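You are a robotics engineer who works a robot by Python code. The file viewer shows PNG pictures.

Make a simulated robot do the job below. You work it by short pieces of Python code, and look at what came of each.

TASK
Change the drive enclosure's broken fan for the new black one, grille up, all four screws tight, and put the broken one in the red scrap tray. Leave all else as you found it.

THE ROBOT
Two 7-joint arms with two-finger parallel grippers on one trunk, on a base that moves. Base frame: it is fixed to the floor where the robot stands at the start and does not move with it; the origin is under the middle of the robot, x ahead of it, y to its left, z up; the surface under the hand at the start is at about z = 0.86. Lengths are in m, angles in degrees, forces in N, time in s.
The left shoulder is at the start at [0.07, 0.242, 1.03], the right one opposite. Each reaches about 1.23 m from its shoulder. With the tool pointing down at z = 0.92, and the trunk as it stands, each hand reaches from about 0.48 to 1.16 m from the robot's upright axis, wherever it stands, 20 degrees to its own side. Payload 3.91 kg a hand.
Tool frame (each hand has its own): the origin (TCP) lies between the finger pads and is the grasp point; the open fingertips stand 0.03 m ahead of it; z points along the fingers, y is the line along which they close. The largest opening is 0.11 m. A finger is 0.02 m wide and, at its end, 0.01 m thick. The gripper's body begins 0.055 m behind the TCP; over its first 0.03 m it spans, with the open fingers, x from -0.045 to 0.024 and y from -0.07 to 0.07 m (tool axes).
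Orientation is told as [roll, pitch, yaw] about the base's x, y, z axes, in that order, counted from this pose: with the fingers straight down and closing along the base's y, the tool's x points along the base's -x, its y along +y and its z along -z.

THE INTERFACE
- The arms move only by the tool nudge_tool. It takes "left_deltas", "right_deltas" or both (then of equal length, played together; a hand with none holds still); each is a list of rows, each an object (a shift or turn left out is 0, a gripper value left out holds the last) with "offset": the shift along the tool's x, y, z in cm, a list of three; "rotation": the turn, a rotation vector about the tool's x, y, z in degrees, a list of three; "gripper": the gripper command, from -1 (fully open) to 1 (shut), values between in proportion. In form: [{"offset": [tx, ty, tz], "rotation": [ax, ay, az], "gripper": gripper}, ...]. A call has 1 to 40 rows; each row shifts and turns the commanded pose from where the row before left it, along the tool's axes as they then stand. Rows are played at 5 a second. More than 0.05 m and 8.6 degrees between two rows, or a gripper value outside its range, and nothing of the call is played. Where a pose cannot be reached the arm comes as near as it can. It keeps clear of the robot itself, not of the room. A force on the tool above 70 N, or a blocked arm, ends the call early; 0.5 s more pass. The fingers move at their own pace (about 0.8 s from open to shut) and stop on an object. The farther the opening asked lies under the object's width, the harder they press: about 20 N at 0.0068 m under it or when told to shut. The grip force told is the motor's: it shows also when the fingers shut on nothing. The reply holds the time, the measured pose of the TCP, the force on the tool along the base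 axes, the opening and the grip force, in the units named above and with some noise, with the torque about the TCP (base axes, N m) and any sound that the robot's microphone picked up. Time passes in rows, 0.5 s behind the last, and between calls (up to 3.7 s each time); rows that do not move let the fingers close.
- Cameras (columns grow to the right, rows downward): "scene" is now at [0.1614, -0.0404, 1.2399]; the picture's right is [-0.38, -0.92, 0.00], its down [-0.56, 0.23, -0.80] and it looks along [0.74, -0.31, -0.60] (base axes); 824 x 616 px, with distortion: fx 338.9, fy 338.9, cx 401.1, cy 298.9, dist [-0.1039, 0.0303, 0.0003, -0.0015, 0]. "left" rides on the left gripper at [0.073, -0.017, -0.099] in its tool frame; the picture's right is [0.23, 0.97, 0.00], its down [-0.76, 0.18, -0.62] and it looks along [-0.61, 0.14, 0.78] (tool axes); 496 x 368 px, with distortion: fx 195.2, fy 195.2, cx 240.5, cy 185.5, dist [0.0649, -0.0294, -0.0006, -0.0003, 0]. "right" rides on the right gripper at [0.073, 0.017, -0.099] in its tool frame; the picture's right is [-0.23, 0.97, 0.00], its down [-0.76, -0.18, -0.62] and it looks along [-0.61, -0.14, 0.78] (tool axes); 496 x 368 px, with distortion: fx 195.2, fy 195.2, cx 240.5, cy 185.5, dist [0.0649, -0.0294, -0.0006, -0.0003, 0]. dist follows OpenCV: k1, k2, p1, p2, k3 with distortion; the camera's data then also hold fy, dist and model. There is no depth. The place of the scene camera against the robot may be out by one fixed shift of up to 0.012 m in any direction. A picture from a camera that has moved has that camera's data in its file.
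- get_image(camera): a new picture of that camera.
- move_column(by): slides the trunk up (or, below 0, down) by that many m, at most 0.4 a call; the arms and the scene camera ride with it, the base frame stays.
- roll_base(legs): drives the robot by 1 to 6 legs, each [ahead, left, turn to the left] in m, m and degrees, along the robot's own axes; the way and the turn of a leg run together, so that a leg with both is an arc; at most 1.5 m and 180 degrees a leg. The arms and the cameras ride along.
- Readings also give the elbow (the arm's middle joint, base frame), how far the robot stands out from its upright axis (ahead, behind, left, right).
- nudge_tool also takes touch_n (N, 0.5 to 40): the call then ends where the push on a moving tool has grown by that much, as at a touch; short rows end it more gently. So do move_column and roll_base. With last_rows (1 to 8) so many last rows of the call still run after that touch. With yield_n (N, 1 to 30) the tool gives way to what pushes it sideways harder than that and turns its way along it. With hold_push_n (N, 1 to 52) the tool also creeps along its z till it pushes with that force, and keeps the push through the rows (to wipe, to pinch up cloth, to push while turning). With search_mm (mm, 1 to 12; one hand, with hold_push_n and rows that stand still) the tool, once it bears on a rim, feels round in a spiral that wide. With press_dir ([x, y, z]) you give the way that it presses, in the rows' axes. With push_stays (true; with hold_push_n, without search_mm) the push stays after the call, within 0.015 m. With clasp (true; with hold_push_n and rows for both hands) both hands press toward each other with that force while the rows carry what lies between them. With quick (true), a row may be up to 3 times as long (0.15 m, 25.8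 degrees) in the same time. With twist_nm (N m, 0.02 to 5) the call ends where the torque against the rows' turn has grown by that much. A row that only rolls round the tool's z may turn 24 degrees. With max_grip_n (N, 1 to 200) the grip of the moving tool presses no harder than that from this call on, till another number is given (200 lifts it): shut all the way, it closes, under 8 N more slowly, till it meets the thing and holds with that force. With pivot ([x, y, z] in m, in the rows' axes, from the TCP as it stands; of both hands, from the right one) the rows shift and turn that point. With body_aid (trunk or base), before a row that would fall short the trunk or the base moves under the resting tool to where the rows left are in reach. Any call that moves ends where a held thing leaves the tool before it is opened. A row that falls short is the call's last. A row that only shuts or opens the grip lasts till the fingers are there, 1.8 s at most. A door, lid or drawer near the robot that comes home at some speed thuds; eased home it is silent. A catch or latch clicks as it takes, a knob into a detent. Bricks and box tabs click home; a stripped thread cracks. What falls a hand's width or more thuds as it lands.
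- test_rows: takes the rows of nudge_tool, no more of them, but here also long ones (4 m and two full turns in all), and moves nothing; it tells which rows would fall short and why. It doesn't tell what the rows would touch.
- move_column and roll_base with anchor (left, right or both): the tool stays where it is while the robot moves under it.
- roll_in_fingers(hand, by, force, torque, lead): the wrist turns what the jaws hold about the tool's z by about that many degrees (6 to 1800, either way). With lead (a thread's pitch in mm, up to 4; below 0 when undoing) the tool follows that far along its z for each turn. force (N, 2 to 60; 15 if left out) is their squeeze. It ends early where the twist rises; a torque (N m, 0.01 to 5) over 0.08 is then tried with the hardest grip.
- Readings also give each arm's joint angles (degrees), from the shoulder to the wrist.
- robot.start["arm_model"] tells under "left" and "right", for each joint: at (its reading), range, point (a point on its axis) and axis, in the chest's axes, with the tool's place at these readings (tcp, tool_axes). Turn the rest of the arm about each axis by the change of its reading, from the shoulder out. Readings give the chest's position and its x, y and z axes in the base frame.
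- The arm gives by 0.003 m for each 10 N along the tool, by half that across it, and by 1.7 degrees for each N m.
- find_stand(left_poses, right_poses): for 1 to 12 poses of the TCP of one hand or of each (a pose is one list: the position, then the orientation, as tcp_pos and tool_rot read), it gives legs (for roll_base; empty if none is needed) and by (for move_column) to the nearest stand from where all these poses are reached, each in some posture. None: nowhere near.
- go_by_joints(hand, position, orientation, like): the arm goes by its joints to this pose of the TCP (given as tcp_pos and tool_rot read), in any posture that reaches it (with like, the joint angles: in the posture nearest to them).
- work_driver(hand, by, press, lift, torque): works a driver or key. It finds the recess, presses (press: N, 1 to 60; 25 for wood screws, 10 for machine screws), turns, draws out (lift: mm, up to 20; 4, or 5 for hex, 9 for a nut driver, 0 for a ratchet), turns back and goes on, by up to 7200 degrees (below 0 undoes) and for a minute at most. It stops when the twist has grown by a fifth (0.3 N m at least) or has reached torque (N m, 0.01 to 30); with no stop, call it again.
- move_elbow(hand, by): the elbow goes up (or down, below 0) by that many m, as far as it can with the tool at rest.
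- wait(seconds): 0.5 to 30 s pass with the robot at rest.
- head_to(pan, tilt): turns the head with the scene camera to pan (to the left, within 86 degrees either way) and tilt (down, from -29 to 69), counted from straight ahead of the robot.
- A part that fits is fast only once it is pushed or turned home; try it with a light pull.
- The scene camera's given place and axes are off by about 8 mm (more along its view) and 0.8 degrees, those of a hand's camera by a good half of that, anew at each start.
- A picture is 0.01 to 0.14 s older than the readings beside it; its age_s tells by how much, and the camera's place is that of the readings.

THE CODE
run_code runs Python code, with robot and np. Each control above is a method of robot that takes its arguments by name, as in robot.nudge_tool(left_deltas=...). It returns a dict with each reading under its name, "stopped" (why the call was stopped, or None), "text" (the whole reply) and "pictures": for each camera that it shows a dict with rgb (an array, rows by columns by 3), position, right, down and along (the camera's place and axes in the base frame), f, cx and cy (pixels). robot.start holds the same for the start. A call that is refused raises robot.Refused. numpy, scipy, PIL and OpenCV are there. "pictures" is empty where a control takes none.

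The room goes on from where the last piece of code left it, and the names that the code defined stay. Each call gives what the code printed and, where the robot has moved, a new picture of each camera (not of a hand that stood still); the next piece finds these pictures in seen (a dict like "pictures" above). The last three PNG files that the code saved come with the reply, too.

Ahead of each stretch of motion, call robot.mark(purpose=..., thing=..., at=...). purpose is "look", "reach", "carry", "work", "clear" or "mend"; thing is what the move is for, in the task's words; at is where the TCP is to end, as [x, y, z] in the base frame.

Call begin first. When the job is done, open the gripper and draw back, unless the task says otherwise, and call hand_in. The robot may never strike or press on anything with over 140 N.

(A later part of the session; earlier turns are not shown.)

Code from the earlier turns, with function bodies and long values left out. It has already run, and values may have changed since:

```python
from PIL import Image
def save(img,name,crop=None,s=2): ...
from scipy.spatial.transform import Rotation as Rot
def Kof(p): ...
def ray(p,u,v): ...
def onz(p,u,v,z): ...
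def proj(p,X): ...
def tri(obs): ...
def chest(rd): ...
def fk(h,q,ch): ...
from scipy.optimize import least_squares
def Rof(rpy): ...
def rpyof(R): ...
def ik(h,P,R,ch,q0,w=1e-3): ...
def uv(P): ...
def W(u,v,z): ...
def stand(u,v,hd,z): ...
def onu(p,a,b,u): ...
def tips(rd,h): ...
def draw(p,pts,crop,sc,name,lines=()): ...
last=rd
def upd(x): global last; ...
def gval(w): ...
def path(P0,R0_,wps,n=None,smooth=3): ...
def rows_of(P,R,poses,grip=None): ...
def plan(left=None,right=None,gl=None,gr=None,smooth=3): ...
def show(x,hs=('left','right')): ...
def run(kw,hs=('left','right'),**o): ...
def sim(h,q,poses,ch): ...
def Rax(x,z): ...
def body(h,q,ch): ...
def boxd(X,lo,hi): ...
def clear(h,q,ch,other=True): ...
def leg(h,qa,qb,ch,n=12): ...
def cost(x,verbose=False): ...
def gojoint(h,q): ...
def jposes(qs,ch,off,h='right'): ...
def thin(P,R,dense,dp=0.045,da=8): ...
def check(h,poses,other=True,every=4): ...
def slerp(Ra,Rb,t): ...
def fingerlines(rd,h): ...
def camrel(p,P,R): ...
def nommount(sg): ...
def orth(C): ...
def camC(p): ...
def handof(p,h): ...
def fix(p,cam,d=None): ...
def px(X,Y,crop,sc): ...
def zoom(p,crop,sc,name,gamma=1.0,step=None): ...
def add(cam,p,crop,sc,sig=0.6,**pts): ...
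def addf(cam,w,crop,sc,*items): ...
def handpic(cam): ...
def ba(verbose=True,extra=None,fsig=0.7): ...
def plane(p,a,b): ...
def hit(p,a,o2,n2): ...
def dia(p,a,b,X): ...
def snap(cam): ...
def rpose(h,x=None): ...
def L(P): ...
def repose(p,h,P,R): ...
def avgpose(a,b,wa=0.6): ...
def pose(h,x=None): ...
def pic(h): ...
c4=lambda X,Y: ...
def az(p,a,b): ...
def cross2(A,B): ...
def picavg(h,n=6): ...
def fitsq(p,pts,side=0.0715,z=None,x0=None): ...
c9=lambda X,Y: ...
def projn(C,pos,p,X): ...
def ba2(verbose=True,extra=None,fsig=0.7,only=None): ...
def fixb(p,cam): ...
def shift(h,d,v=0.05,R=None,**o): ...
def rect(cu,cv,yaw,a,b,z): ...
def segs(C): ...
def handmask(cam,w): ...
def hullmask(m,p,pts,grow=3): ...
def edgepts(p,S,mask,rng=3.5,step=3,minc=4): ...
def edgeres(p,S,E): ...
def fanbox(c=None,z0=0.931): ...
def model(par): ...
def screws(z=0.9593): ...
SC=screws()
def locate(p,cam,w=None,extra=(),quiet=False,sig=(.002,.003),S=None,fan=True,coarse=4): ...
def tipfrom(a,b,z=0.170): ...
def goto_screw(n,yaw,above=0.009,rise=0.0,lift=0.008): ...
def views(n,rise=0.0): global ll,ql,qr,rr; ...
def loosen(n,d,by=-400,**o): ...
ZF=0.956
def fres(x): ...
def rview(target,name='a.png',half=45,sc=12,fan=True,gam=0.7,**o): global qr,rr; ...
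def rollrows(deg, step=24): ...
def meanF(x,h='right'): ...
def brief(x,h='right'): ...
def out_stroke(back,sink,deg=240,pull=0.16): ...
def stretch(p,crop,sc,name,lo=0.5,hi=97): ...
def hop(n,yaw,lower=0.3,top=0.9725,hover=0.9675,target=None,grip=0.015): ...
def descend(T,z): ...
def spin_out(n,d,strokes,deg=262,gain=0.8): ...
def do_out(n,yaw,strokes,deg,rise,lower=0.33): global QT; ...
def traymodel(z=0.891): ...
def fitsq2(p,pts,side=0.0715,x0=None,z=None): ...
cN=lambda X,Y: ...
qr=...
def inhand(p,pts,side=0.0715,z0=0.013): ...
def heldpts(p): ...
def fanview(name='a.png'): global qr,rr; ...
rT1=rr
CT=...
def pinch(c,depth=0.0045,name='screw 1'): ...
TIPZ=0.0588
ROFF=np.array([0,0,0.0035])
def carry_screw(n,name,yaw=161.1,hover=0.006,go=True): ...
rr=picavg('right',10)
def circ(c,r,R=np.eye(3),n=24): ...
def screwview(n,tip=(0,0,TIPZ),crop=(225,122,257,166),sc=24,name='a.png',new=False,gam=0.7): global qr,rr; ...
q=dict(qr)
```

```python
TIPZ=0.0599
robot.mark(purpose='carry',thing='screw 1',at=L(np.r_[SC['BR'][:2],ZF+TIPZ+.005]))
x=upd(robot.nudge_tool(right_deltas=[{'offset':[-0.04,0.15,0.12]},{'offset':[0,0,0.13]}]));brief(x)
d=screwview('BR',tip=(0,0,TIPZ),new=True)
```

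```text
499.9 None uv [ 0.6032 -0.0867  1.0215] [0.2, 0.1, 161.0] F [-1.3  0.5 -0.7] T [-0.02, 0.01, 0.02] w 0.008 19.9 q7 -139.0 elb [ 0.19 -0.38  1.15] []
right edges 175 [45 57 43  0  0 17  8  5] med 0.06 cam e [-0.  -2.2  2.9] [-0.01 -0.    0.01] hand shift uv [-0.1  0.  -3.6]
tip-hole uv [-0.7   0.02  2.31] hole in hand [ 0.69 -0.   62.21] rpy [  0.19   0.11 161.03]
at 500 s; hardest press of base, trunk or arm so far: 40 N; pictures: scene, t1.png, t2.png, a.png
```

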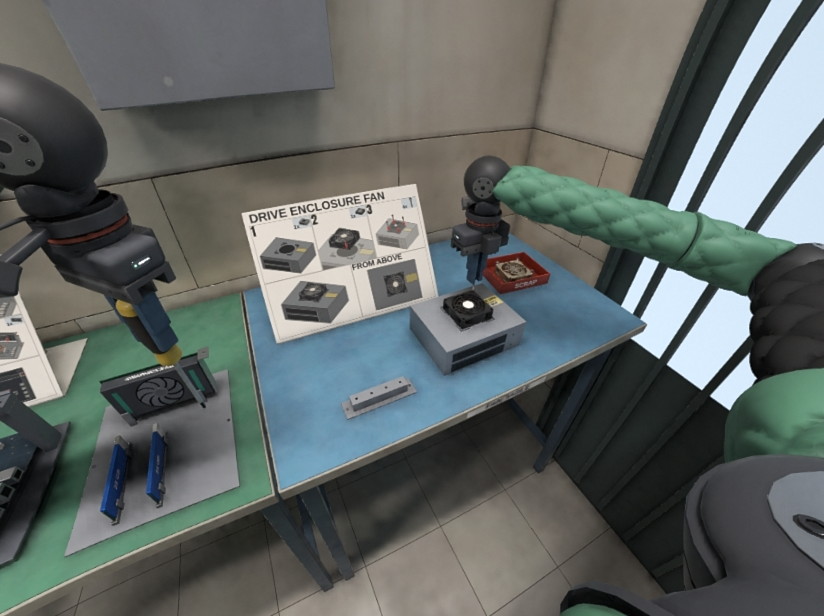

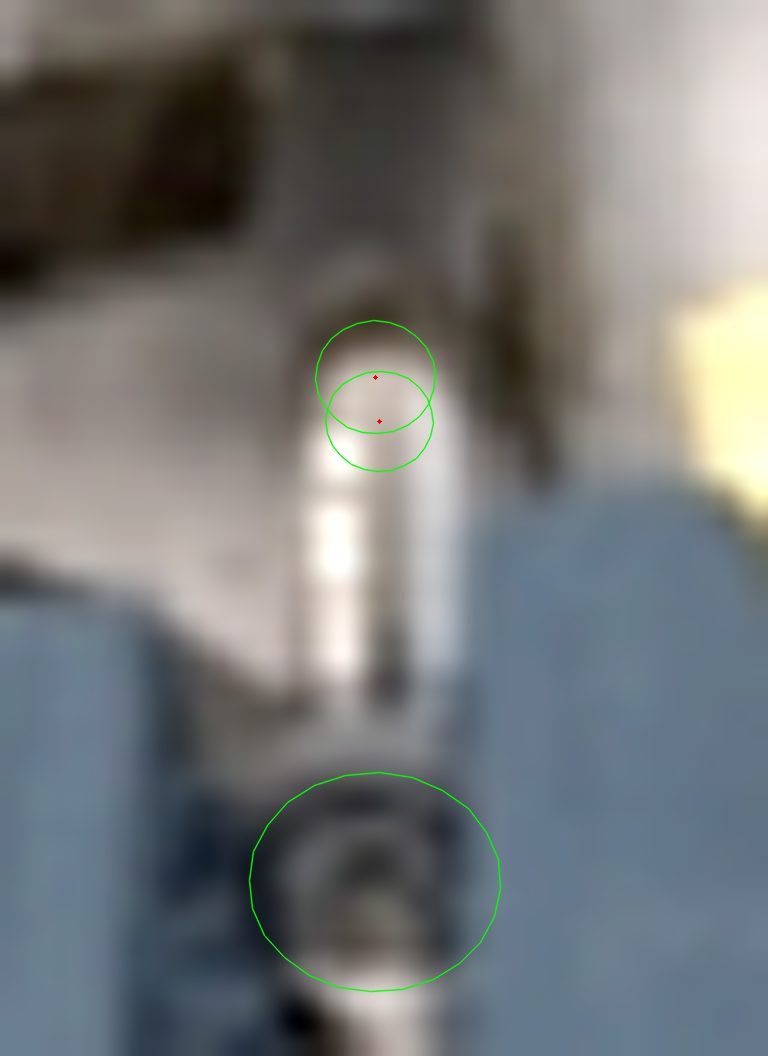

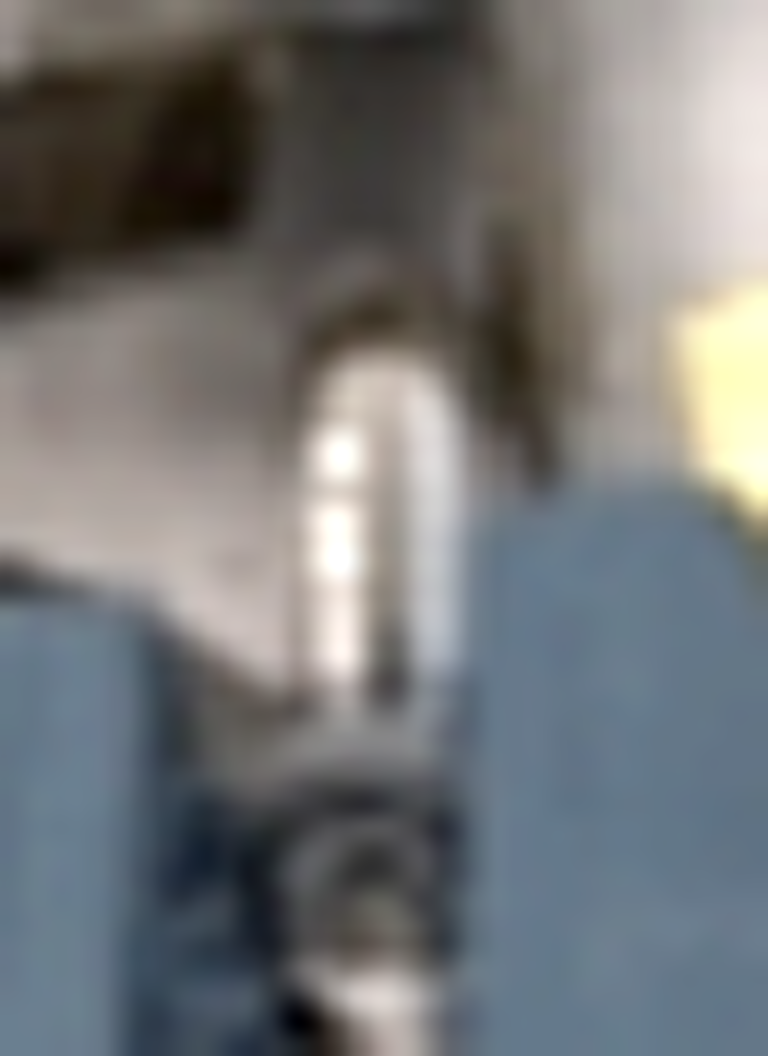

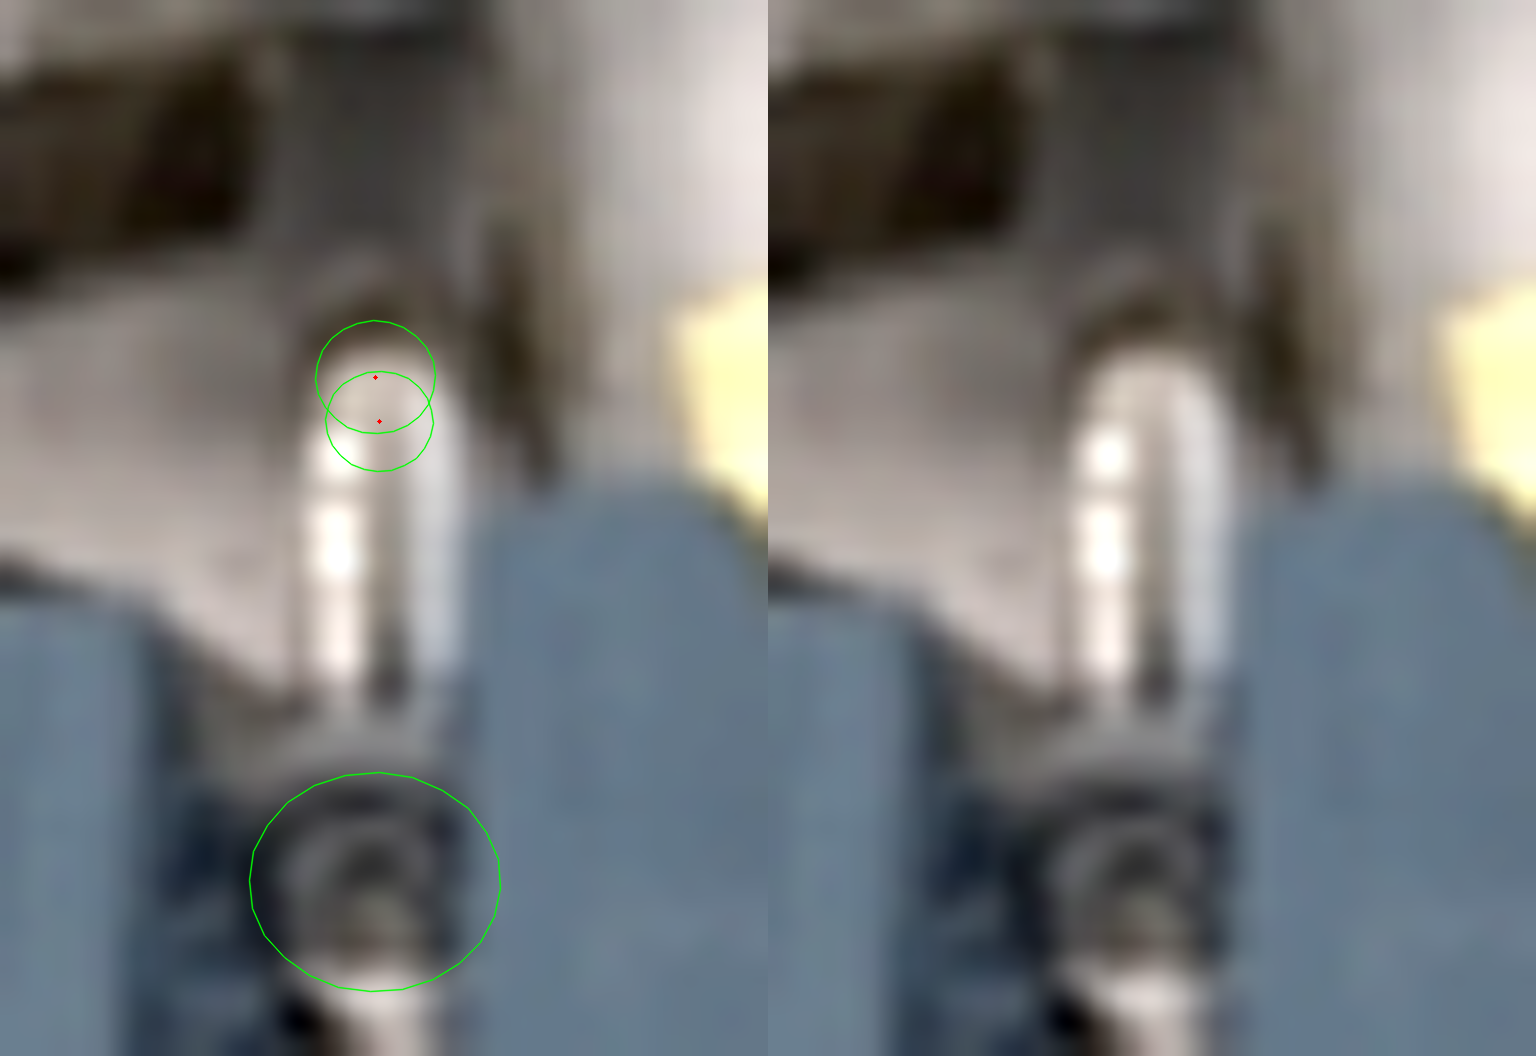

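```python
robot.mark(purpose='carry',thing='screw 1',at=L(np.r_[SC['BR'][:2],ZF+0.0327+.0035]))
rows=[{'offset':[0.06,0,0.08]}]+[{'offset':[0,0,a]} for a in(.12,.15,.2,.3,.4,.45,.45,.35,.25,.15,.1,.1)]
print(sum(r['offset'][2] for r in rows))
x=upd(robot.nudge_tool(right_deltas=rows,touch_n=3));brief(x)
d=screwview('BR',tip=(0,0,TIPZ),new=True,crop=(225,130,257,174))
```

```text
3.1
503.2 stopped in row 13 (right hand): the force on the tool changed by as much as was asked; the commanded pose now lies on the row's line, as far along as the tool got uv [ 0.602  -0.0873  0.9906] [0.1, 0.1, 161.1] F [ 0.1  1.9 -0.8] T [0.07, 0.0, 0.0] w 0.008 20.0 q7 -139.3 elb [ 0.19 -0.38  1.14] ["stopped in row 13 (right hand): the force on the tool changed by as much as was asked; the commanded pose now lies on the row's line, as far along as the tool got"]
right edges 161 [39 51 39  0  0 15  9  8] med 0.05 cam e [-0.7 -2.6  2.1] [-0.01  0.02  0.02] hand shift uv [ 0.9  0.5 -3.2]
tip-hole uv [ -0.7    0.09 -28.19] hole in hand [ 0.74  0.12 31.71] rpy [  0.08   0.08 161.08]
at 503 s; hardest press of base, trunk or arm so far: 40 N; pictures: scene, right, t1.png, t2.png, a.png
```

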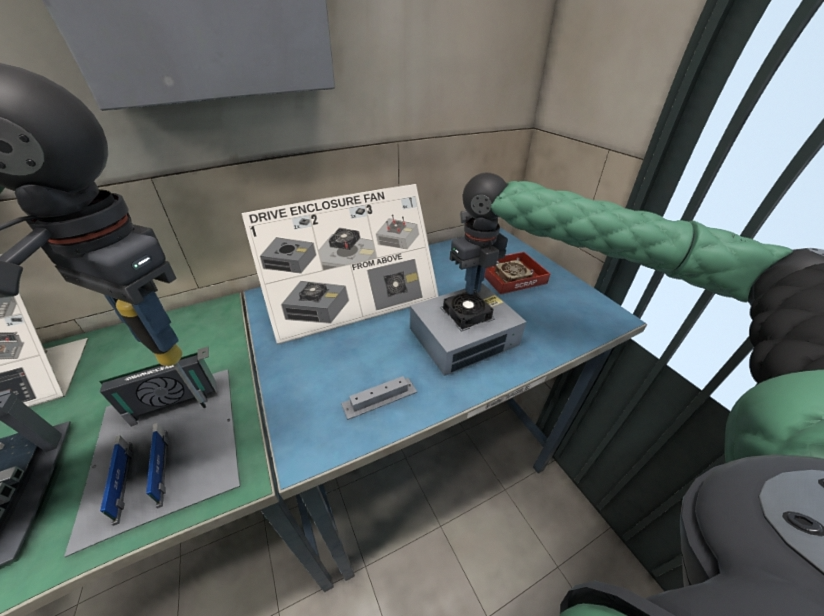

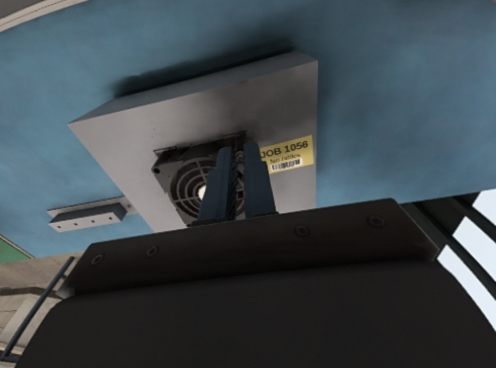

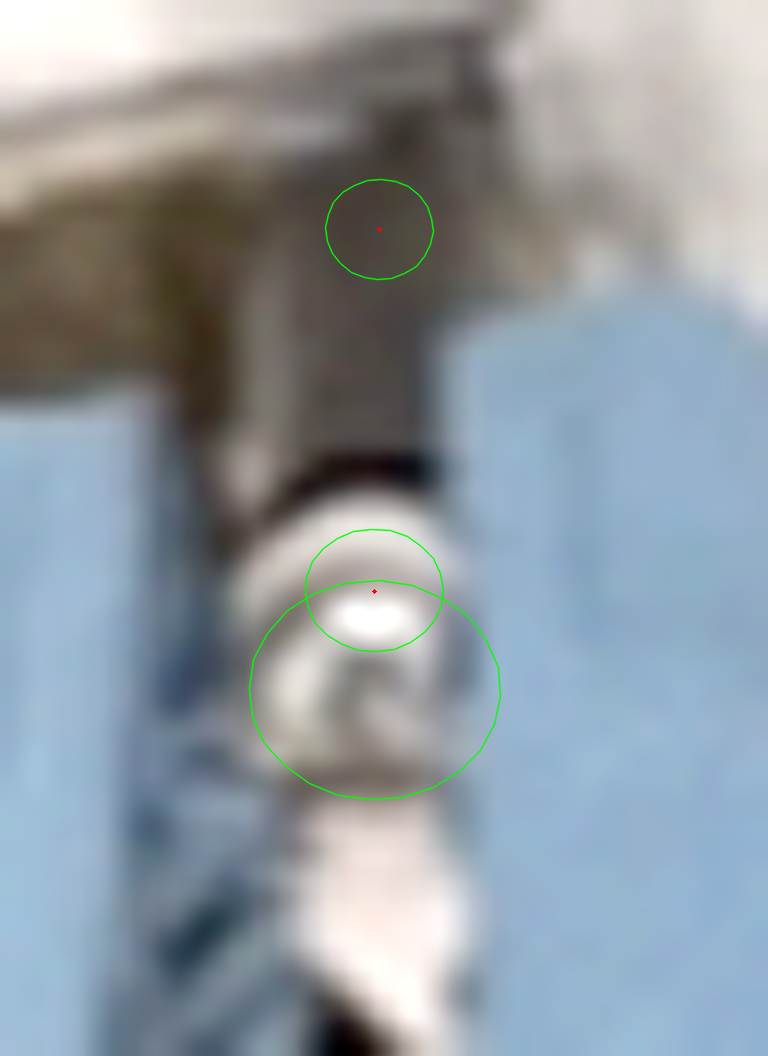

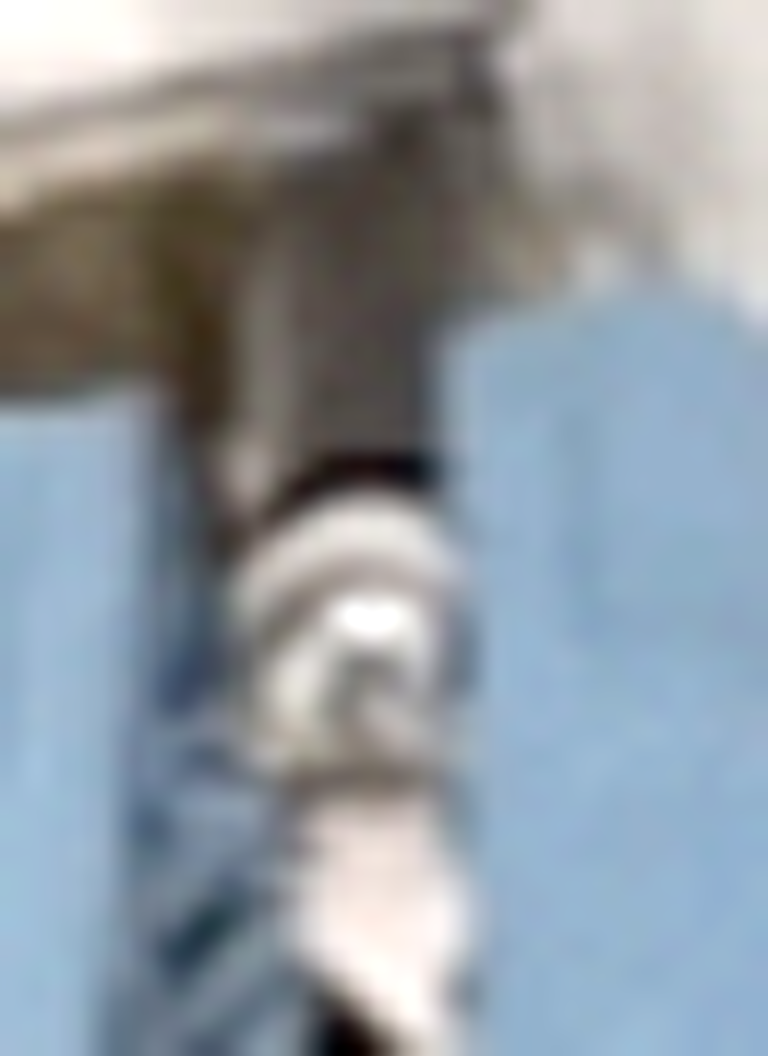

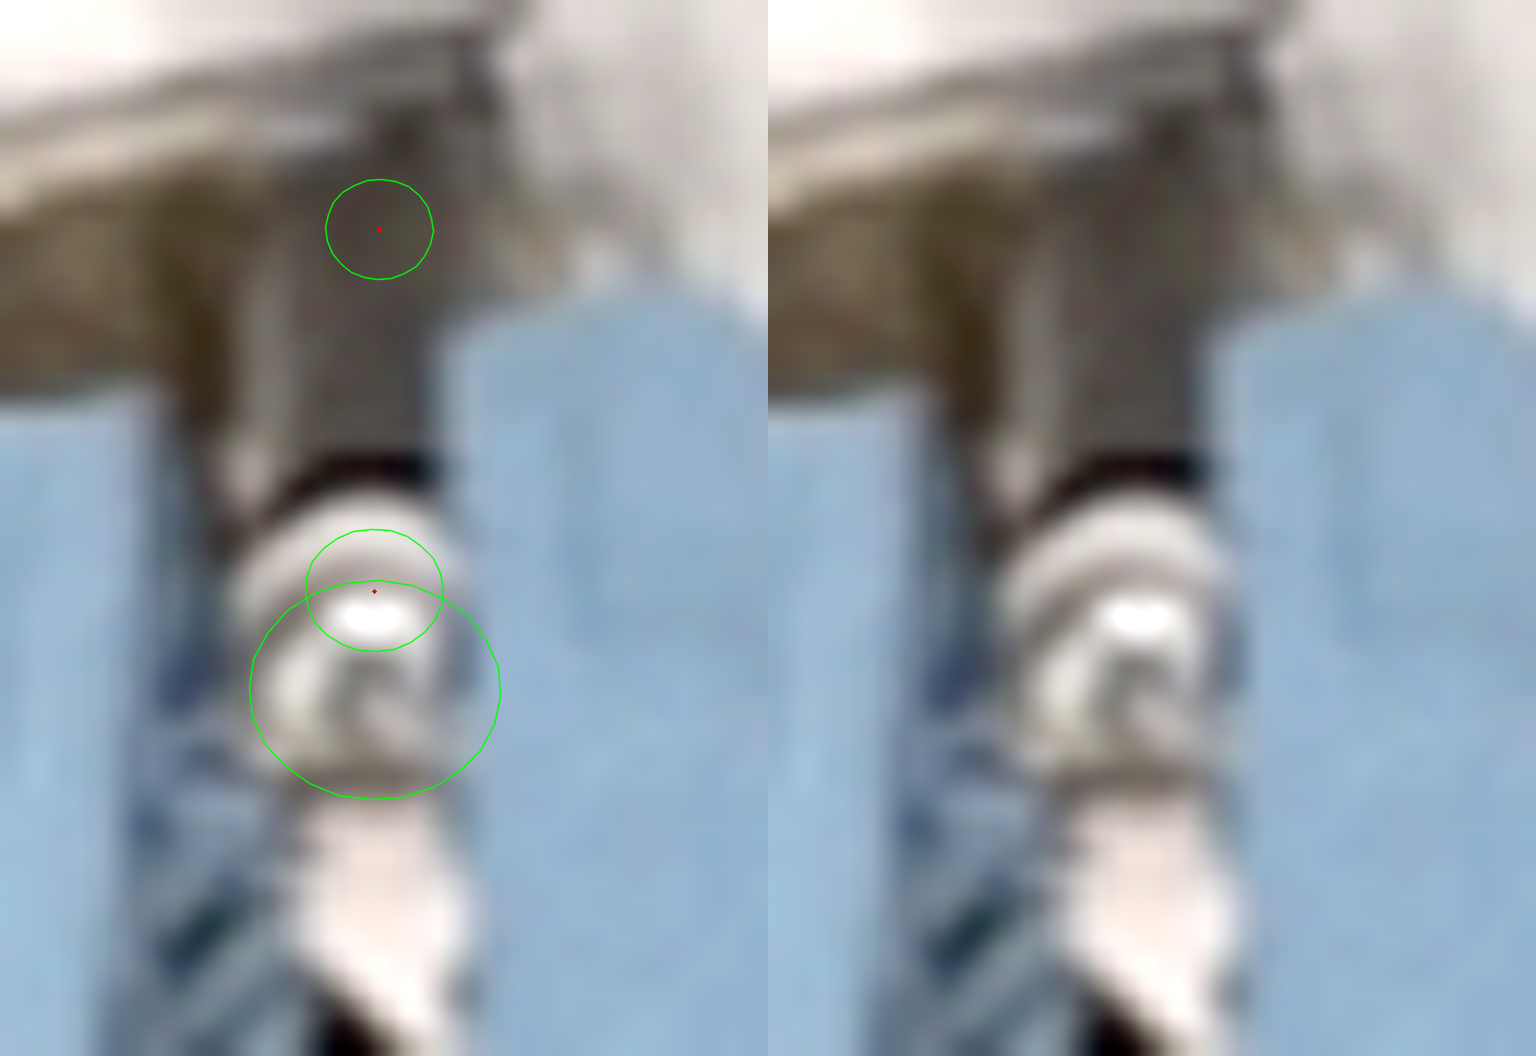

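```python
def leadrows(deg,dz,step=24):
    rows=rollrows(deg,step)
    for r in rows: r['offset']=[0,0,float(dz*100*r['rotation'][2]/deg)]
    return rows
robot.mark(purpose='work',thing='screw 1 (start it by hand)',at=L(rpose('right')[0]))
x=upd(robot.nudge_tool(right_deltas=leadrows(288,0.0008)+[{},{},{}],pivot=[0.0004,0,0]));brief(x)
x=upd(robot.nudge_tool(right_deltas=[{'offset':[0,0,-0.15]},{},{},{}]));brief(x)
d=rview(SC['BR'],half=25,sc=18)
```

```text
506.4 None uv [ 0.6037 -0.0881  0.9912] [0.3, 0.1, -127.1] F [-0.02  2.99  2.25] T [0.11, 0.06, 0.02] w 0.008 19.7 q7 148.5 elb [ 0.19 -0.37  1.13] []
507.3 None uv [ 0.6037 -0.0881  0.9912] [0.3, 0.1, -127.1] F [-0.03  3.06 -2.39] T [0.06, 0.01, 0.0] w 0.008 20.2 q7 148.5 elb [ 0.19 -0.38  1.13] []
right edges 124 [16 42  9 57  0  0  0  0] med 0.03 cam e [-0.1 -2.8  2.9] [-0.14 -0.   -0.03] hand shift uv [-0.   0.2 -3.8]
crop (215, 121, 265, 171) fingertips z 0.9573 fingertips-target uv [-0.2 -0.8 -2. ] target in hand [ 0.8 -0.1 28. ] rpy [   0.21   -0.08 -127.08]
at 507 s; hardest press of base, trunk or arm so far: 40 N; pictures: scene, right, a.png
```

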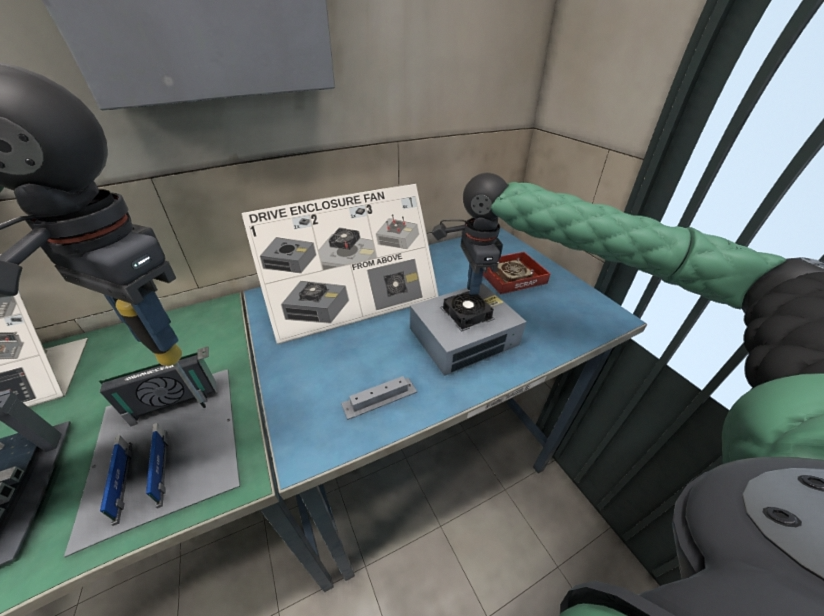

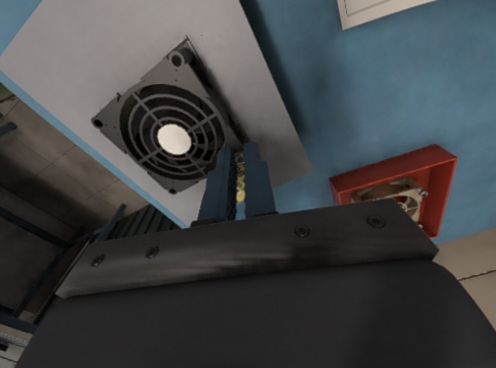

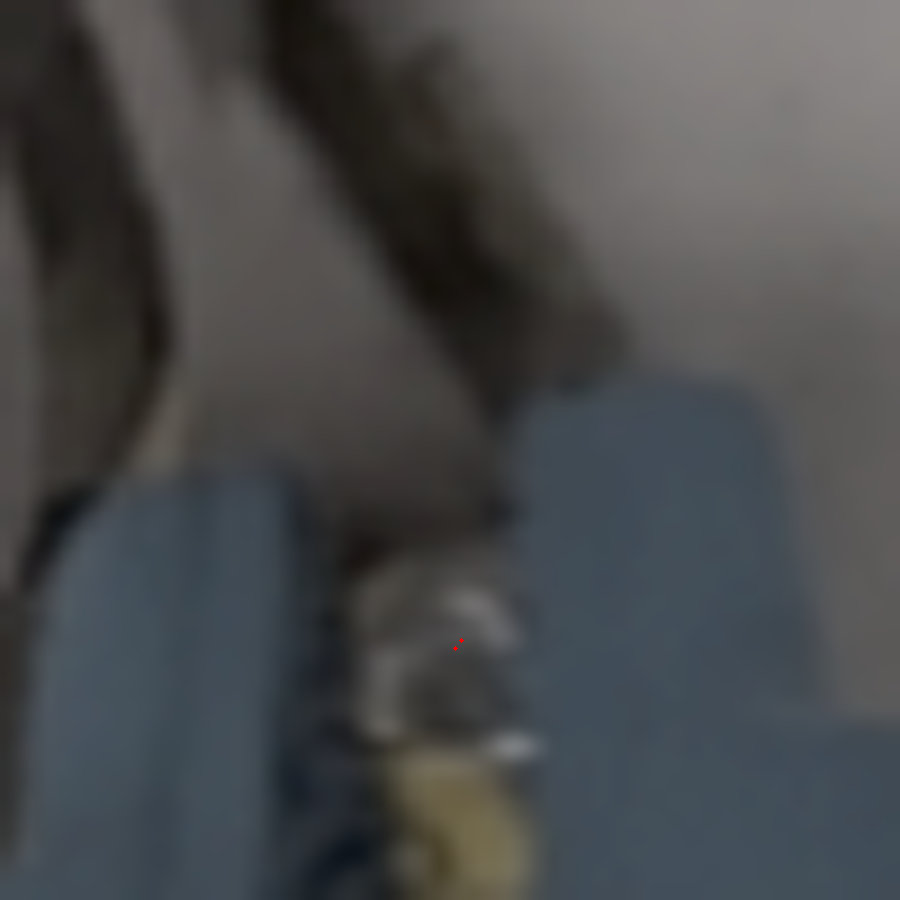

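```python
def stroke(first=None,deg=288,up=0.0005,dz=0.00055,twist=0.08):
    back=leadrows(-deg,-up)
    if first is not None:
        R=rpose('right')[1];o=R.T@np.array(first)*100
        back[0]['offset']=[float(a) for a in np.array(back[0]['offset'])+o]
    x=upd(robot.nudge_tool(right_deltas=[{'gripper':gval(0.0145)}]+back+[{'gripper':1}]))
    w=x['right_grip_width'];f0=x['right_ft_force']
    if x['stopped'] or not 0.007<w<0.0095 or np.linalg.norm(f0)>12: brief(x);return None
    x=upd(robot.nudge_tool(right_deltas=leadrows(deg,dz),twist_nm=twist));print('  closed F',f0,end=' ');brief(x)
    if x['stopped'] or not 0.007<x['right_grip_width']<0.0095 or np.linalg.norm(x['right_ft_force'])>12: return None
    return x
robot.mark(purpose='work',thing='screw 1 (run it down by hand)',at=L(rpose('right')[0]))
x=stroke(first=[0,0.0006,-0.0009],up=0)
if x: x=stroke(up=0.0004)
if x: x=stroke(up=0.0004)
d=rview(SC['BR'],half=25,sc=18)
```

```text
closed F [0.2, -1.1, 0.2] 514.3 None uv [ 0.6038 -0.0877  0.9907] [0.2, 0.0, -127.3] F [1.3 1.7 0.9] T [0.07, -0.03, -0.04] w 0.008 19.8 q7 148.5 elb [ 0.19 -0.37  1.12] []
  closed F [0.4, 1.6, -0.4] 521.6 None uv [ 0.6039 -0.0876  0.9907] [0.1, 0.0, -126.8] F [ 1.8  1.7 -0.1] T [0.05, -0.04, 0.0] w 0.0082 19.9 q7 148.1 elb [ 0.19 -0.37  1.12] []
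  closed F [0.6, -0.2, 0.6] 528.5 None uv [ 0.6037 -0.0879  0.9907] [0.3, -0.1, -127.0] F [-1.5  1.2  0. ] T [0.02, 0.02, 0.0] w 0.0083 20.0 q7 148.4 elb [ 0.19 -0.37  1.13] []
right edges 126 [18 42  9 57  0  0  0  0] med 0.03 cam e [-0.1 -2.9  2.6] [-0.04 -0.08  0.07] hand shift uv [ 0.1  0.6 -3.8]
crop (215, 121, 265, 171) fingertips z 0.9573 fingertips-target uv [ 0.  -0.1 -2. ] target in hand [ 0. -0. 28.] rpy [   0.22   -0.16 -127.11]
at 529 s; hardest press of base, trunk or arm so far: 40 N; pictures: scene, a.png
```

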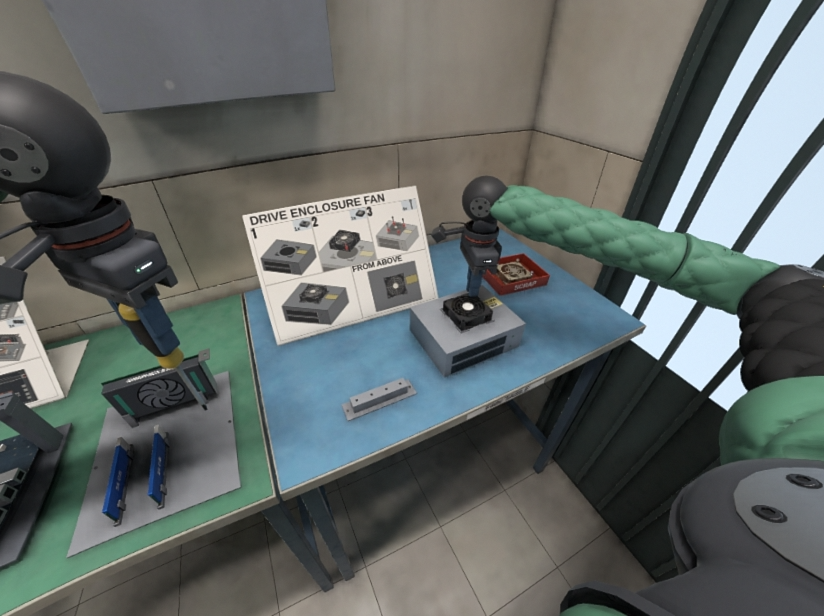

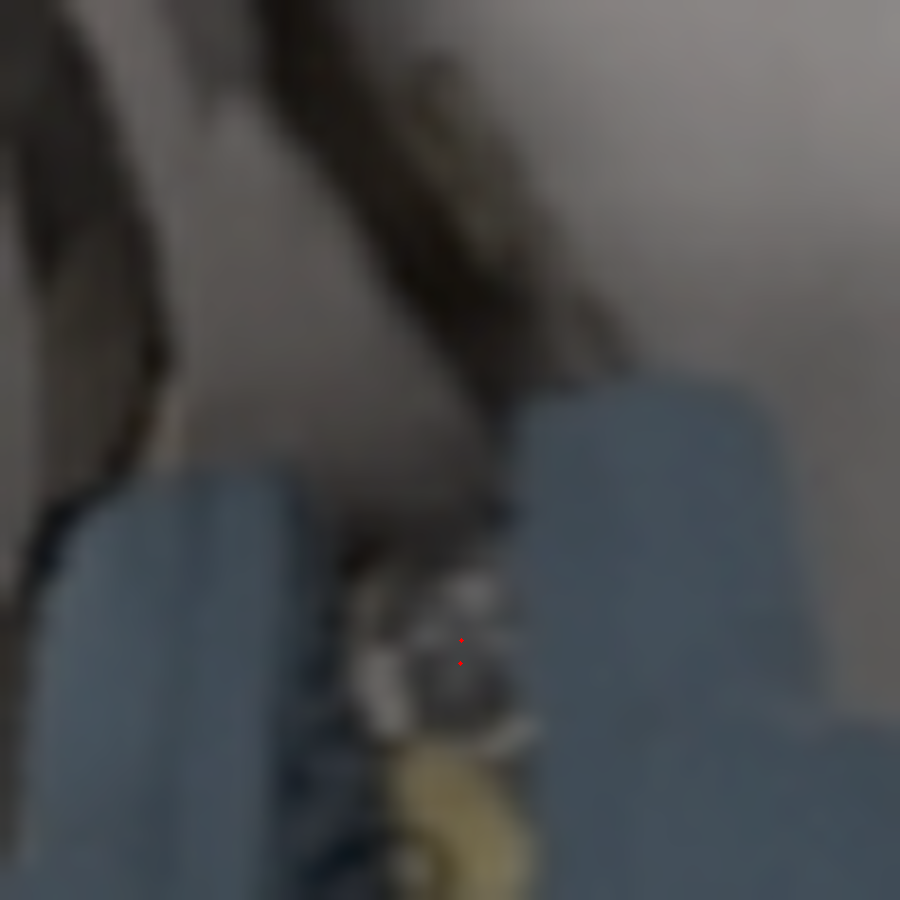

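```python
x=stroke(up=0.0002,dz=0.0005,twist=0.07)
brief(last,'left');print([l for l in last['text'].split('\n') if l.startswith(('trunk','chest'))])
d=rview(SC['BR'],half=25,sc=18)
```

```text
closed F [0.8, 0.1, 0.3] 535.9 None uv [ 0.6036 -0.0884  0.9905] [0.3, -0.3, -127.0] F [ 1.3 -2.3 -0.4] T [-0.07, -0.03, 0.05] w 0.0083 20.1 q7 148.4 elb [ 0.19 -0.37  1.12] []
535.9 None uv [0.4807 0.4589 1.1813] [0.1, -0.2, -65.1] F [-0.8  0.5 -1. ] T [-0.01, 0.0, -0.02] w 0.0289 19.6 q7 45.3 elb [0.45 0.95 1.27] []
['trunk travel left (down, up): [-0.664, 0.276]', 'chest position: [0.0848, 0.3676, 1.2183]', 'chest axes: [[0.9489, -0.3154, -0.0082], [0.3154, 0.9489, 0.0023], [0.0071, -0.0048, 1.0]]']
right edges 123 [15 42  9 57  0  0  0  0] med 0.03 cam e [ 0.4 -2.7  1.7] [-0.16 -0.06  0.01] hand shift uv [ 0.6  0.5 -2.8]
crop (215, 121, 265, 171) fingertips z 0.957 fingertips-target uv [-0.2 -0.7 -2.3] target in hand [ 0.7 -0.  27.7] rpy [   0.23   -0.45 -127.03]
at 536 s; hardest press of base, trunk or arm so far: 40 N; pictures: scene, a.png
```

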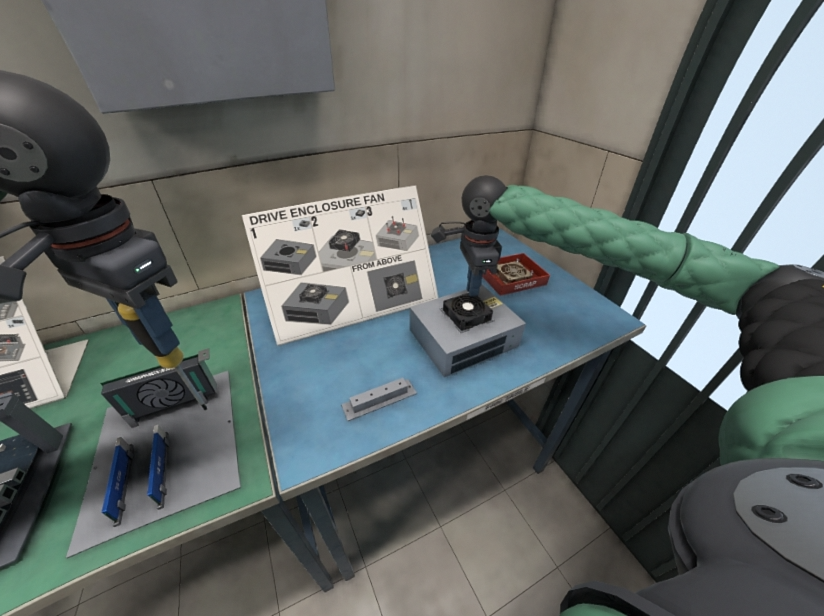

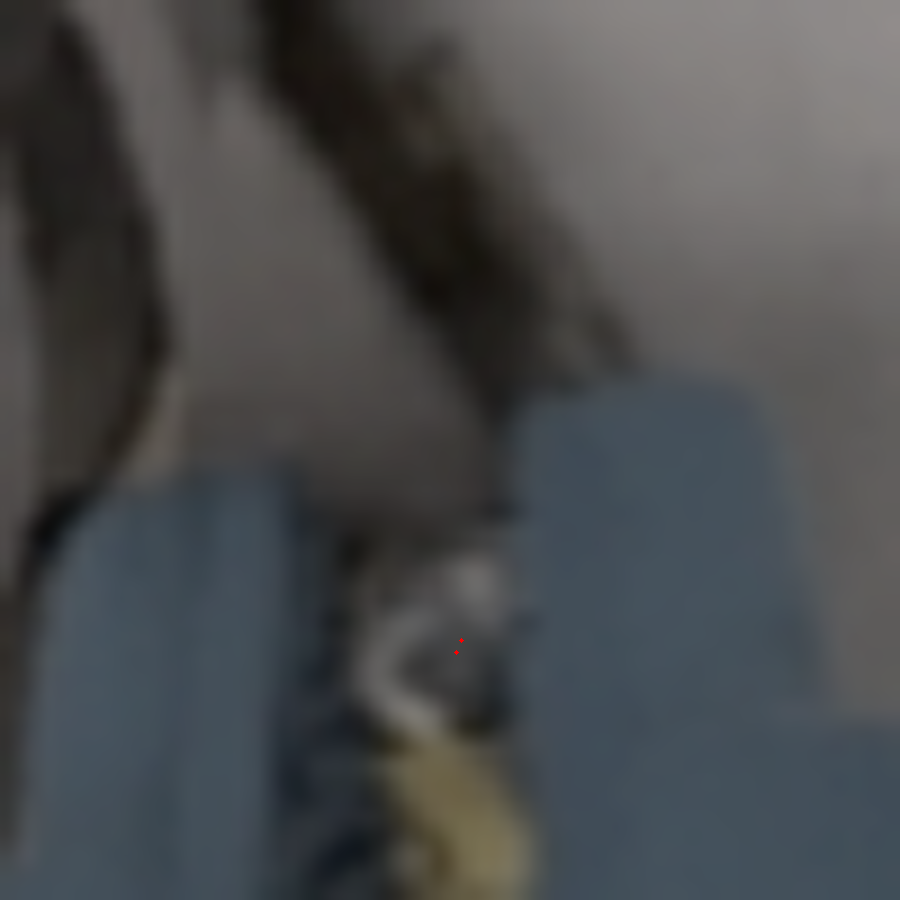

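```python
HT=np.array([handof(rT1,'right')[0]+handof(rT1,'right')[1]@c_ for c_ in CT])  # far-right, far-left, near-left, near-right
def to_tray(i,name,go=True,yaw=154.5):
    P,R=pose('right');e0=rpyof(R);q7=last['right_joint angles'][6]
    dy=(yaw-e0[2]+180)%360-180;dy=min((dy-360,dy,dy+360),key=lambda a:abs(q7-a-(-140)))
    Ph=HT[i]+[0,0,0.008+0.03]
    top=1.012
    mid=W(*(uv(P)[:2]*.45+uv(Ph)[:2]*.55),top-.004)
    wps=[(np.r_[P[:2],top],None,0.07),(mid,None,0.2),(Ph+[0,0,0.03],None,0.2),(Ph,None,0.09)]
    n=max(int(np.ceil(abs(dy)/24+1))+2,14)
    pp=path(P,R,wps,n=n)
    m=n-2;w=np.ones(m);w[0]=w[-1]=.5;c=np.r_[0,np.cumsum(w)/w.sum(),1]
    ps=[(p,Rof([e0[0]*(1-a),e0[1]*(1-a),e0[2]+dy*a])) for (p,_),a in zip(pp,c)]
    if not go:
        print(dy);check('right',ps,other=False);print(np.array([uv(p) for p,r_ in ps]).round(3));return
    robot.mark(purpose='clear',thing='screw just started',at=L(P))
    x=upd(robot.nudge_tool(right_deltas=[{'gripper':gval(0.019)}]))
    robot.mark(purpose='reach',thing=name+' in the broken fan',at=L(Ph))
    x=upd(robot.nudge_tool(right_deltas=rows_of(P,R,ps),quick=True));brief(x);return x
to_tray(3,'screw 2',go=False)
```

```text
281.49311618698835
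clear [ 0.092  0.222  0.286  0.068 -0.004  0.016] maxerr 0.0
    [ 52.  72. -49. 117.  82. -99. 148.] [ 0.19 -0.37  1.12]
    [ 54.  75. -50. 111.  84. -98.  59.] [ 0.17 -0.38  1.14]
    [ 55.  77. -51.  98.  83. -95. -49.] [ 0.16 -0.39  1.15]
    [  55.   76.  -54.   86.   82.  -91. -153.] [ 0.17 -0.38  1.14]
    [  54.   76.  -55.   86.   82.  -90. -165.] [ 0.17 -0.38  1.14]
[[ 0.603 -0.088  0.994]
 [ 0.603 -0.088  1.001]
 [ 0.606 -0.099  1.008]
 [ 0.611 -0.119  1.011]
 [ 0.62  -0.15   1.01 ]
 [ 0.628 -0.181  1.009]
 [ 0.637 -0.211  1.008]
 [ 0.645 -0.241  1.003]
 [ 0.653 -0.271  0.995]
 [ 0.661 -0.3    0.984]
 [ 0.668 -0.328  0.973]
 [ 0.673 -0.346  0.961]
 [ 0.676 -0.355  0.948]
 [ 0.676 -0.355  0.938]
 [ 0.676 -0.355  0.933]]
at 536 s; hardest press of base, trunk or arm so far: 40 N; pictures: none, as the robot has not moved
```

```python
x=to_tray(3,'screw 2',yaw=148)
rr=picavg('right')
def trayzoom(name='b.png',crop=(90,0,330,200),sc=6):
    q=fix(rr,'right');q['rgb']=(255*(rr['rgb']/255.)**.7).astype(np.uint8)
    draw(q,list(HT),crop,sc,name);print(crop,sc,((proj(q,HT)-crop[:2]+.5)*sc-.5).round(0))
trayzoom()
```

```text
540.5 None uv [ 0.675  -0.3546  0.9323] [-0.5, -0.1, 148.3] F [-0.1  0.2 -0.4] T [0.02, -0.02, 0.0] w 0.0192 0.1 q7 -159.0 elb [ 0.17 -0.38  1.14] []
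(90, 0, 330, 200) 6 [[ 668.  274.]
 [  66.  530.]
 [ 445. 1045.]
 [ 909.  909.]]
at 540 s; hardest press of base, trunk or arm so far: 40 N; pictures: scene, right, b.png
```

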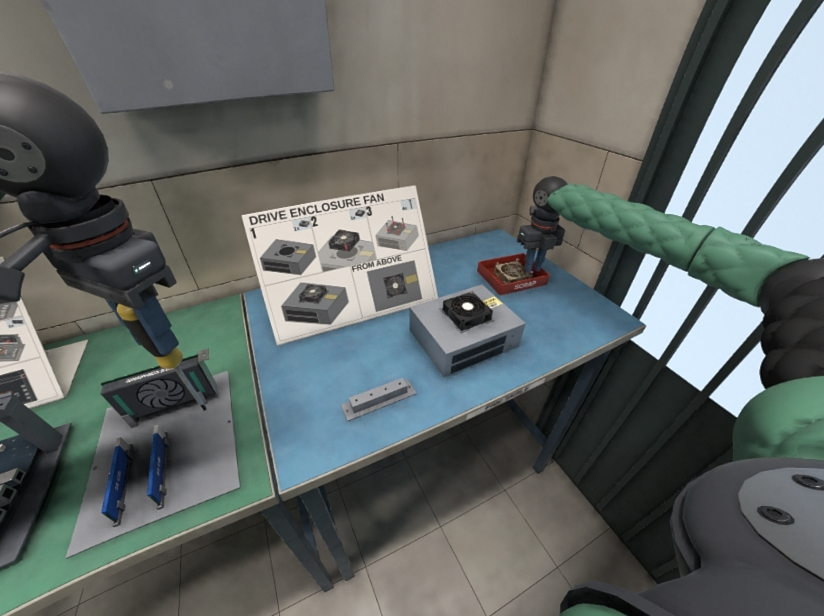

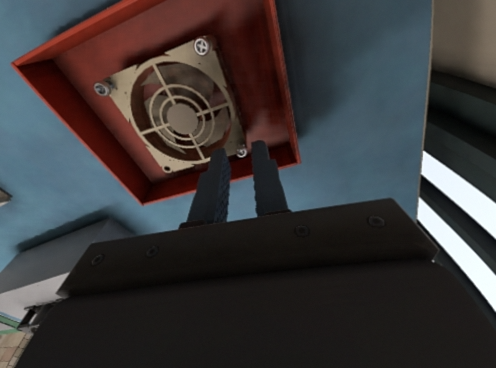

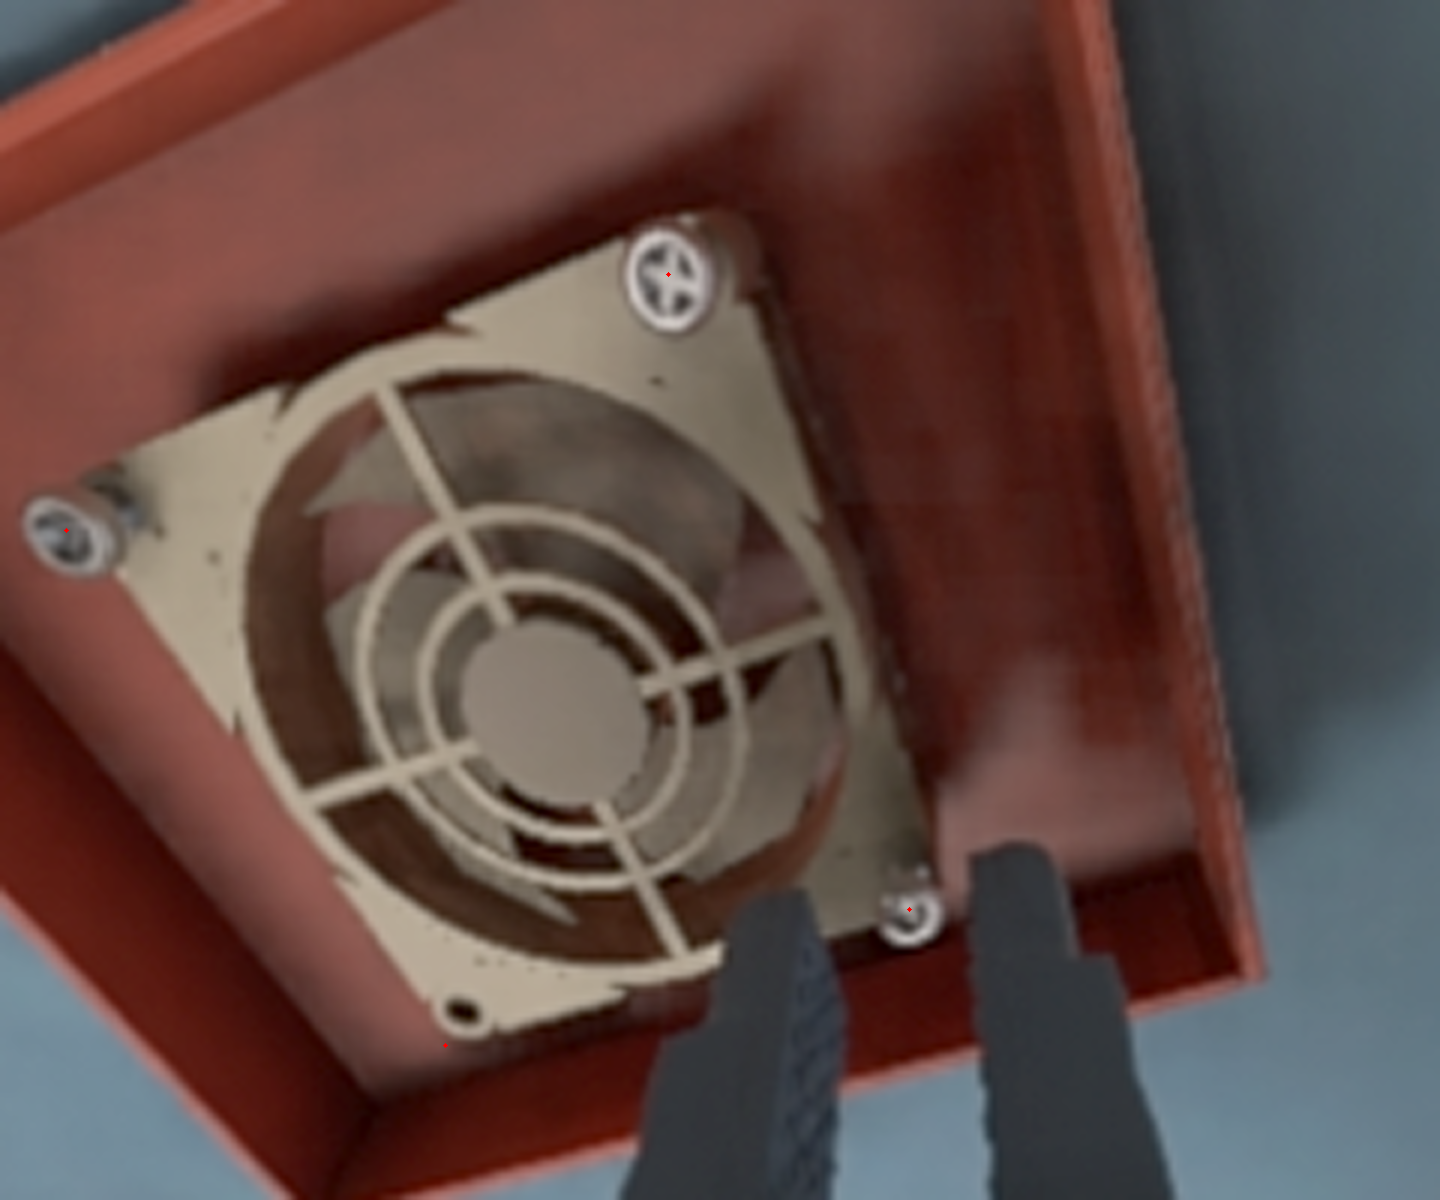

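```python
def trayfit(pix,gone,crop=(90,0),sc=6):
    q=fix(rr,'right');c0=HT.mean(0)
    def C(x):
        Rz=Rot.from_rotvec([0,0,x[3]]).as_matrix()
        return np.array([c0+x[:3]+Rz@(h-c0)-(np.array([0,0,0.0087]) if i in gone else 0) for i,h in enumerate(HT)])
    ok=[i for i in range(4) if pix[i] is not None];pp=np.array([px(*pix[i],crop,sc) for i in ok])
    o=least_squares(lambda x:np.r_[np.ravel(proj(q,C(x)[ok])-pp)/.3,x[:3]/.003],np.zeros(4),x_scale=[.001,.001,.001,.01])
    P,R=handof(rr,'right');Ch=(C(o.x)-P)@R
    print('shift',(o.x[:3]*1000).round(1),np.degrees(o.x[3]).round(2),'res',(o.fun[:-3]*.3).round(2));print((Ch*1000).round(1))
    return Ch
Ch=trayfit([(668,281),(64,537),(462,1011),(910,917)],[2])
if abs(Ch[3][:2]).max()<.003 and .034<Ch[3][2]<.041:
    x=pinch(Ch[3],name='screw 2')
    if x and .007<x['right_grip_width']<.0095:
        x=carry_screw('FL','screw 2',hover=0.004)
        d=screwview('FL',tip=(0,0,TIPZ),new=True)
```

```text
shift [-0.3  0.4  0.4] -0.13 res [ 0.05 -0.    0.2  -0.31 -0.01  0.86 -0.31 -0.38]
[[ 70.7  -6.7  36.6]
 [ 63.5 -77.8  37.4]
 [ -7.6 -70.5  46.4]
 [ -0.4   0.5  36.9]]
541.4 None uv [ 0.6751 -0.355   0.9214] [-0.5, 0.0, 148.2] F [0.8 0.  0. ] T [0.02, -0.01, 0.01] w 0.0192 0.0 q7 -159.0 elb [ 0.17 -0.38  1.13] []
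542.2 None uv [ 0.6754 -0.3549  0.9212] [-0.2, -0.4, 148.3] F [0.08 0.44 0.2 ] T [-0.01, 0.01, 0.0] w 0.0082 20.3 q7 -158.9 elb [ 0.17 -0.38  1.13] []
546.5 None uv [ 0.5334 -0.0136  1.0237] [-0.1, 0.1, 160.9] F [-0.3 -0.2 -0.7] T [0.01, 0.0, -0.01] w 0.0082 19.8 q7 -127.6 elb [ 0.19 -0.38  1.14] []
right edges 174 [59  0 33 33  0 18 15 16] med 0.07 cam e [-1.3 -4.3  2.5] [-0.42  0.32  0.06] hand shift uv [ 1.2  0.3 -4. ]
tip-hole uv [1.14 1.58 3.57] hole in hand [-1.1   1.59 63.48] rpy [  0.11  -0.39 161.15]
at 546 s; hardest press of base, trunk or arm so far: 40 N; pictures: scene, right, t1.png, t2.png, a.png
```

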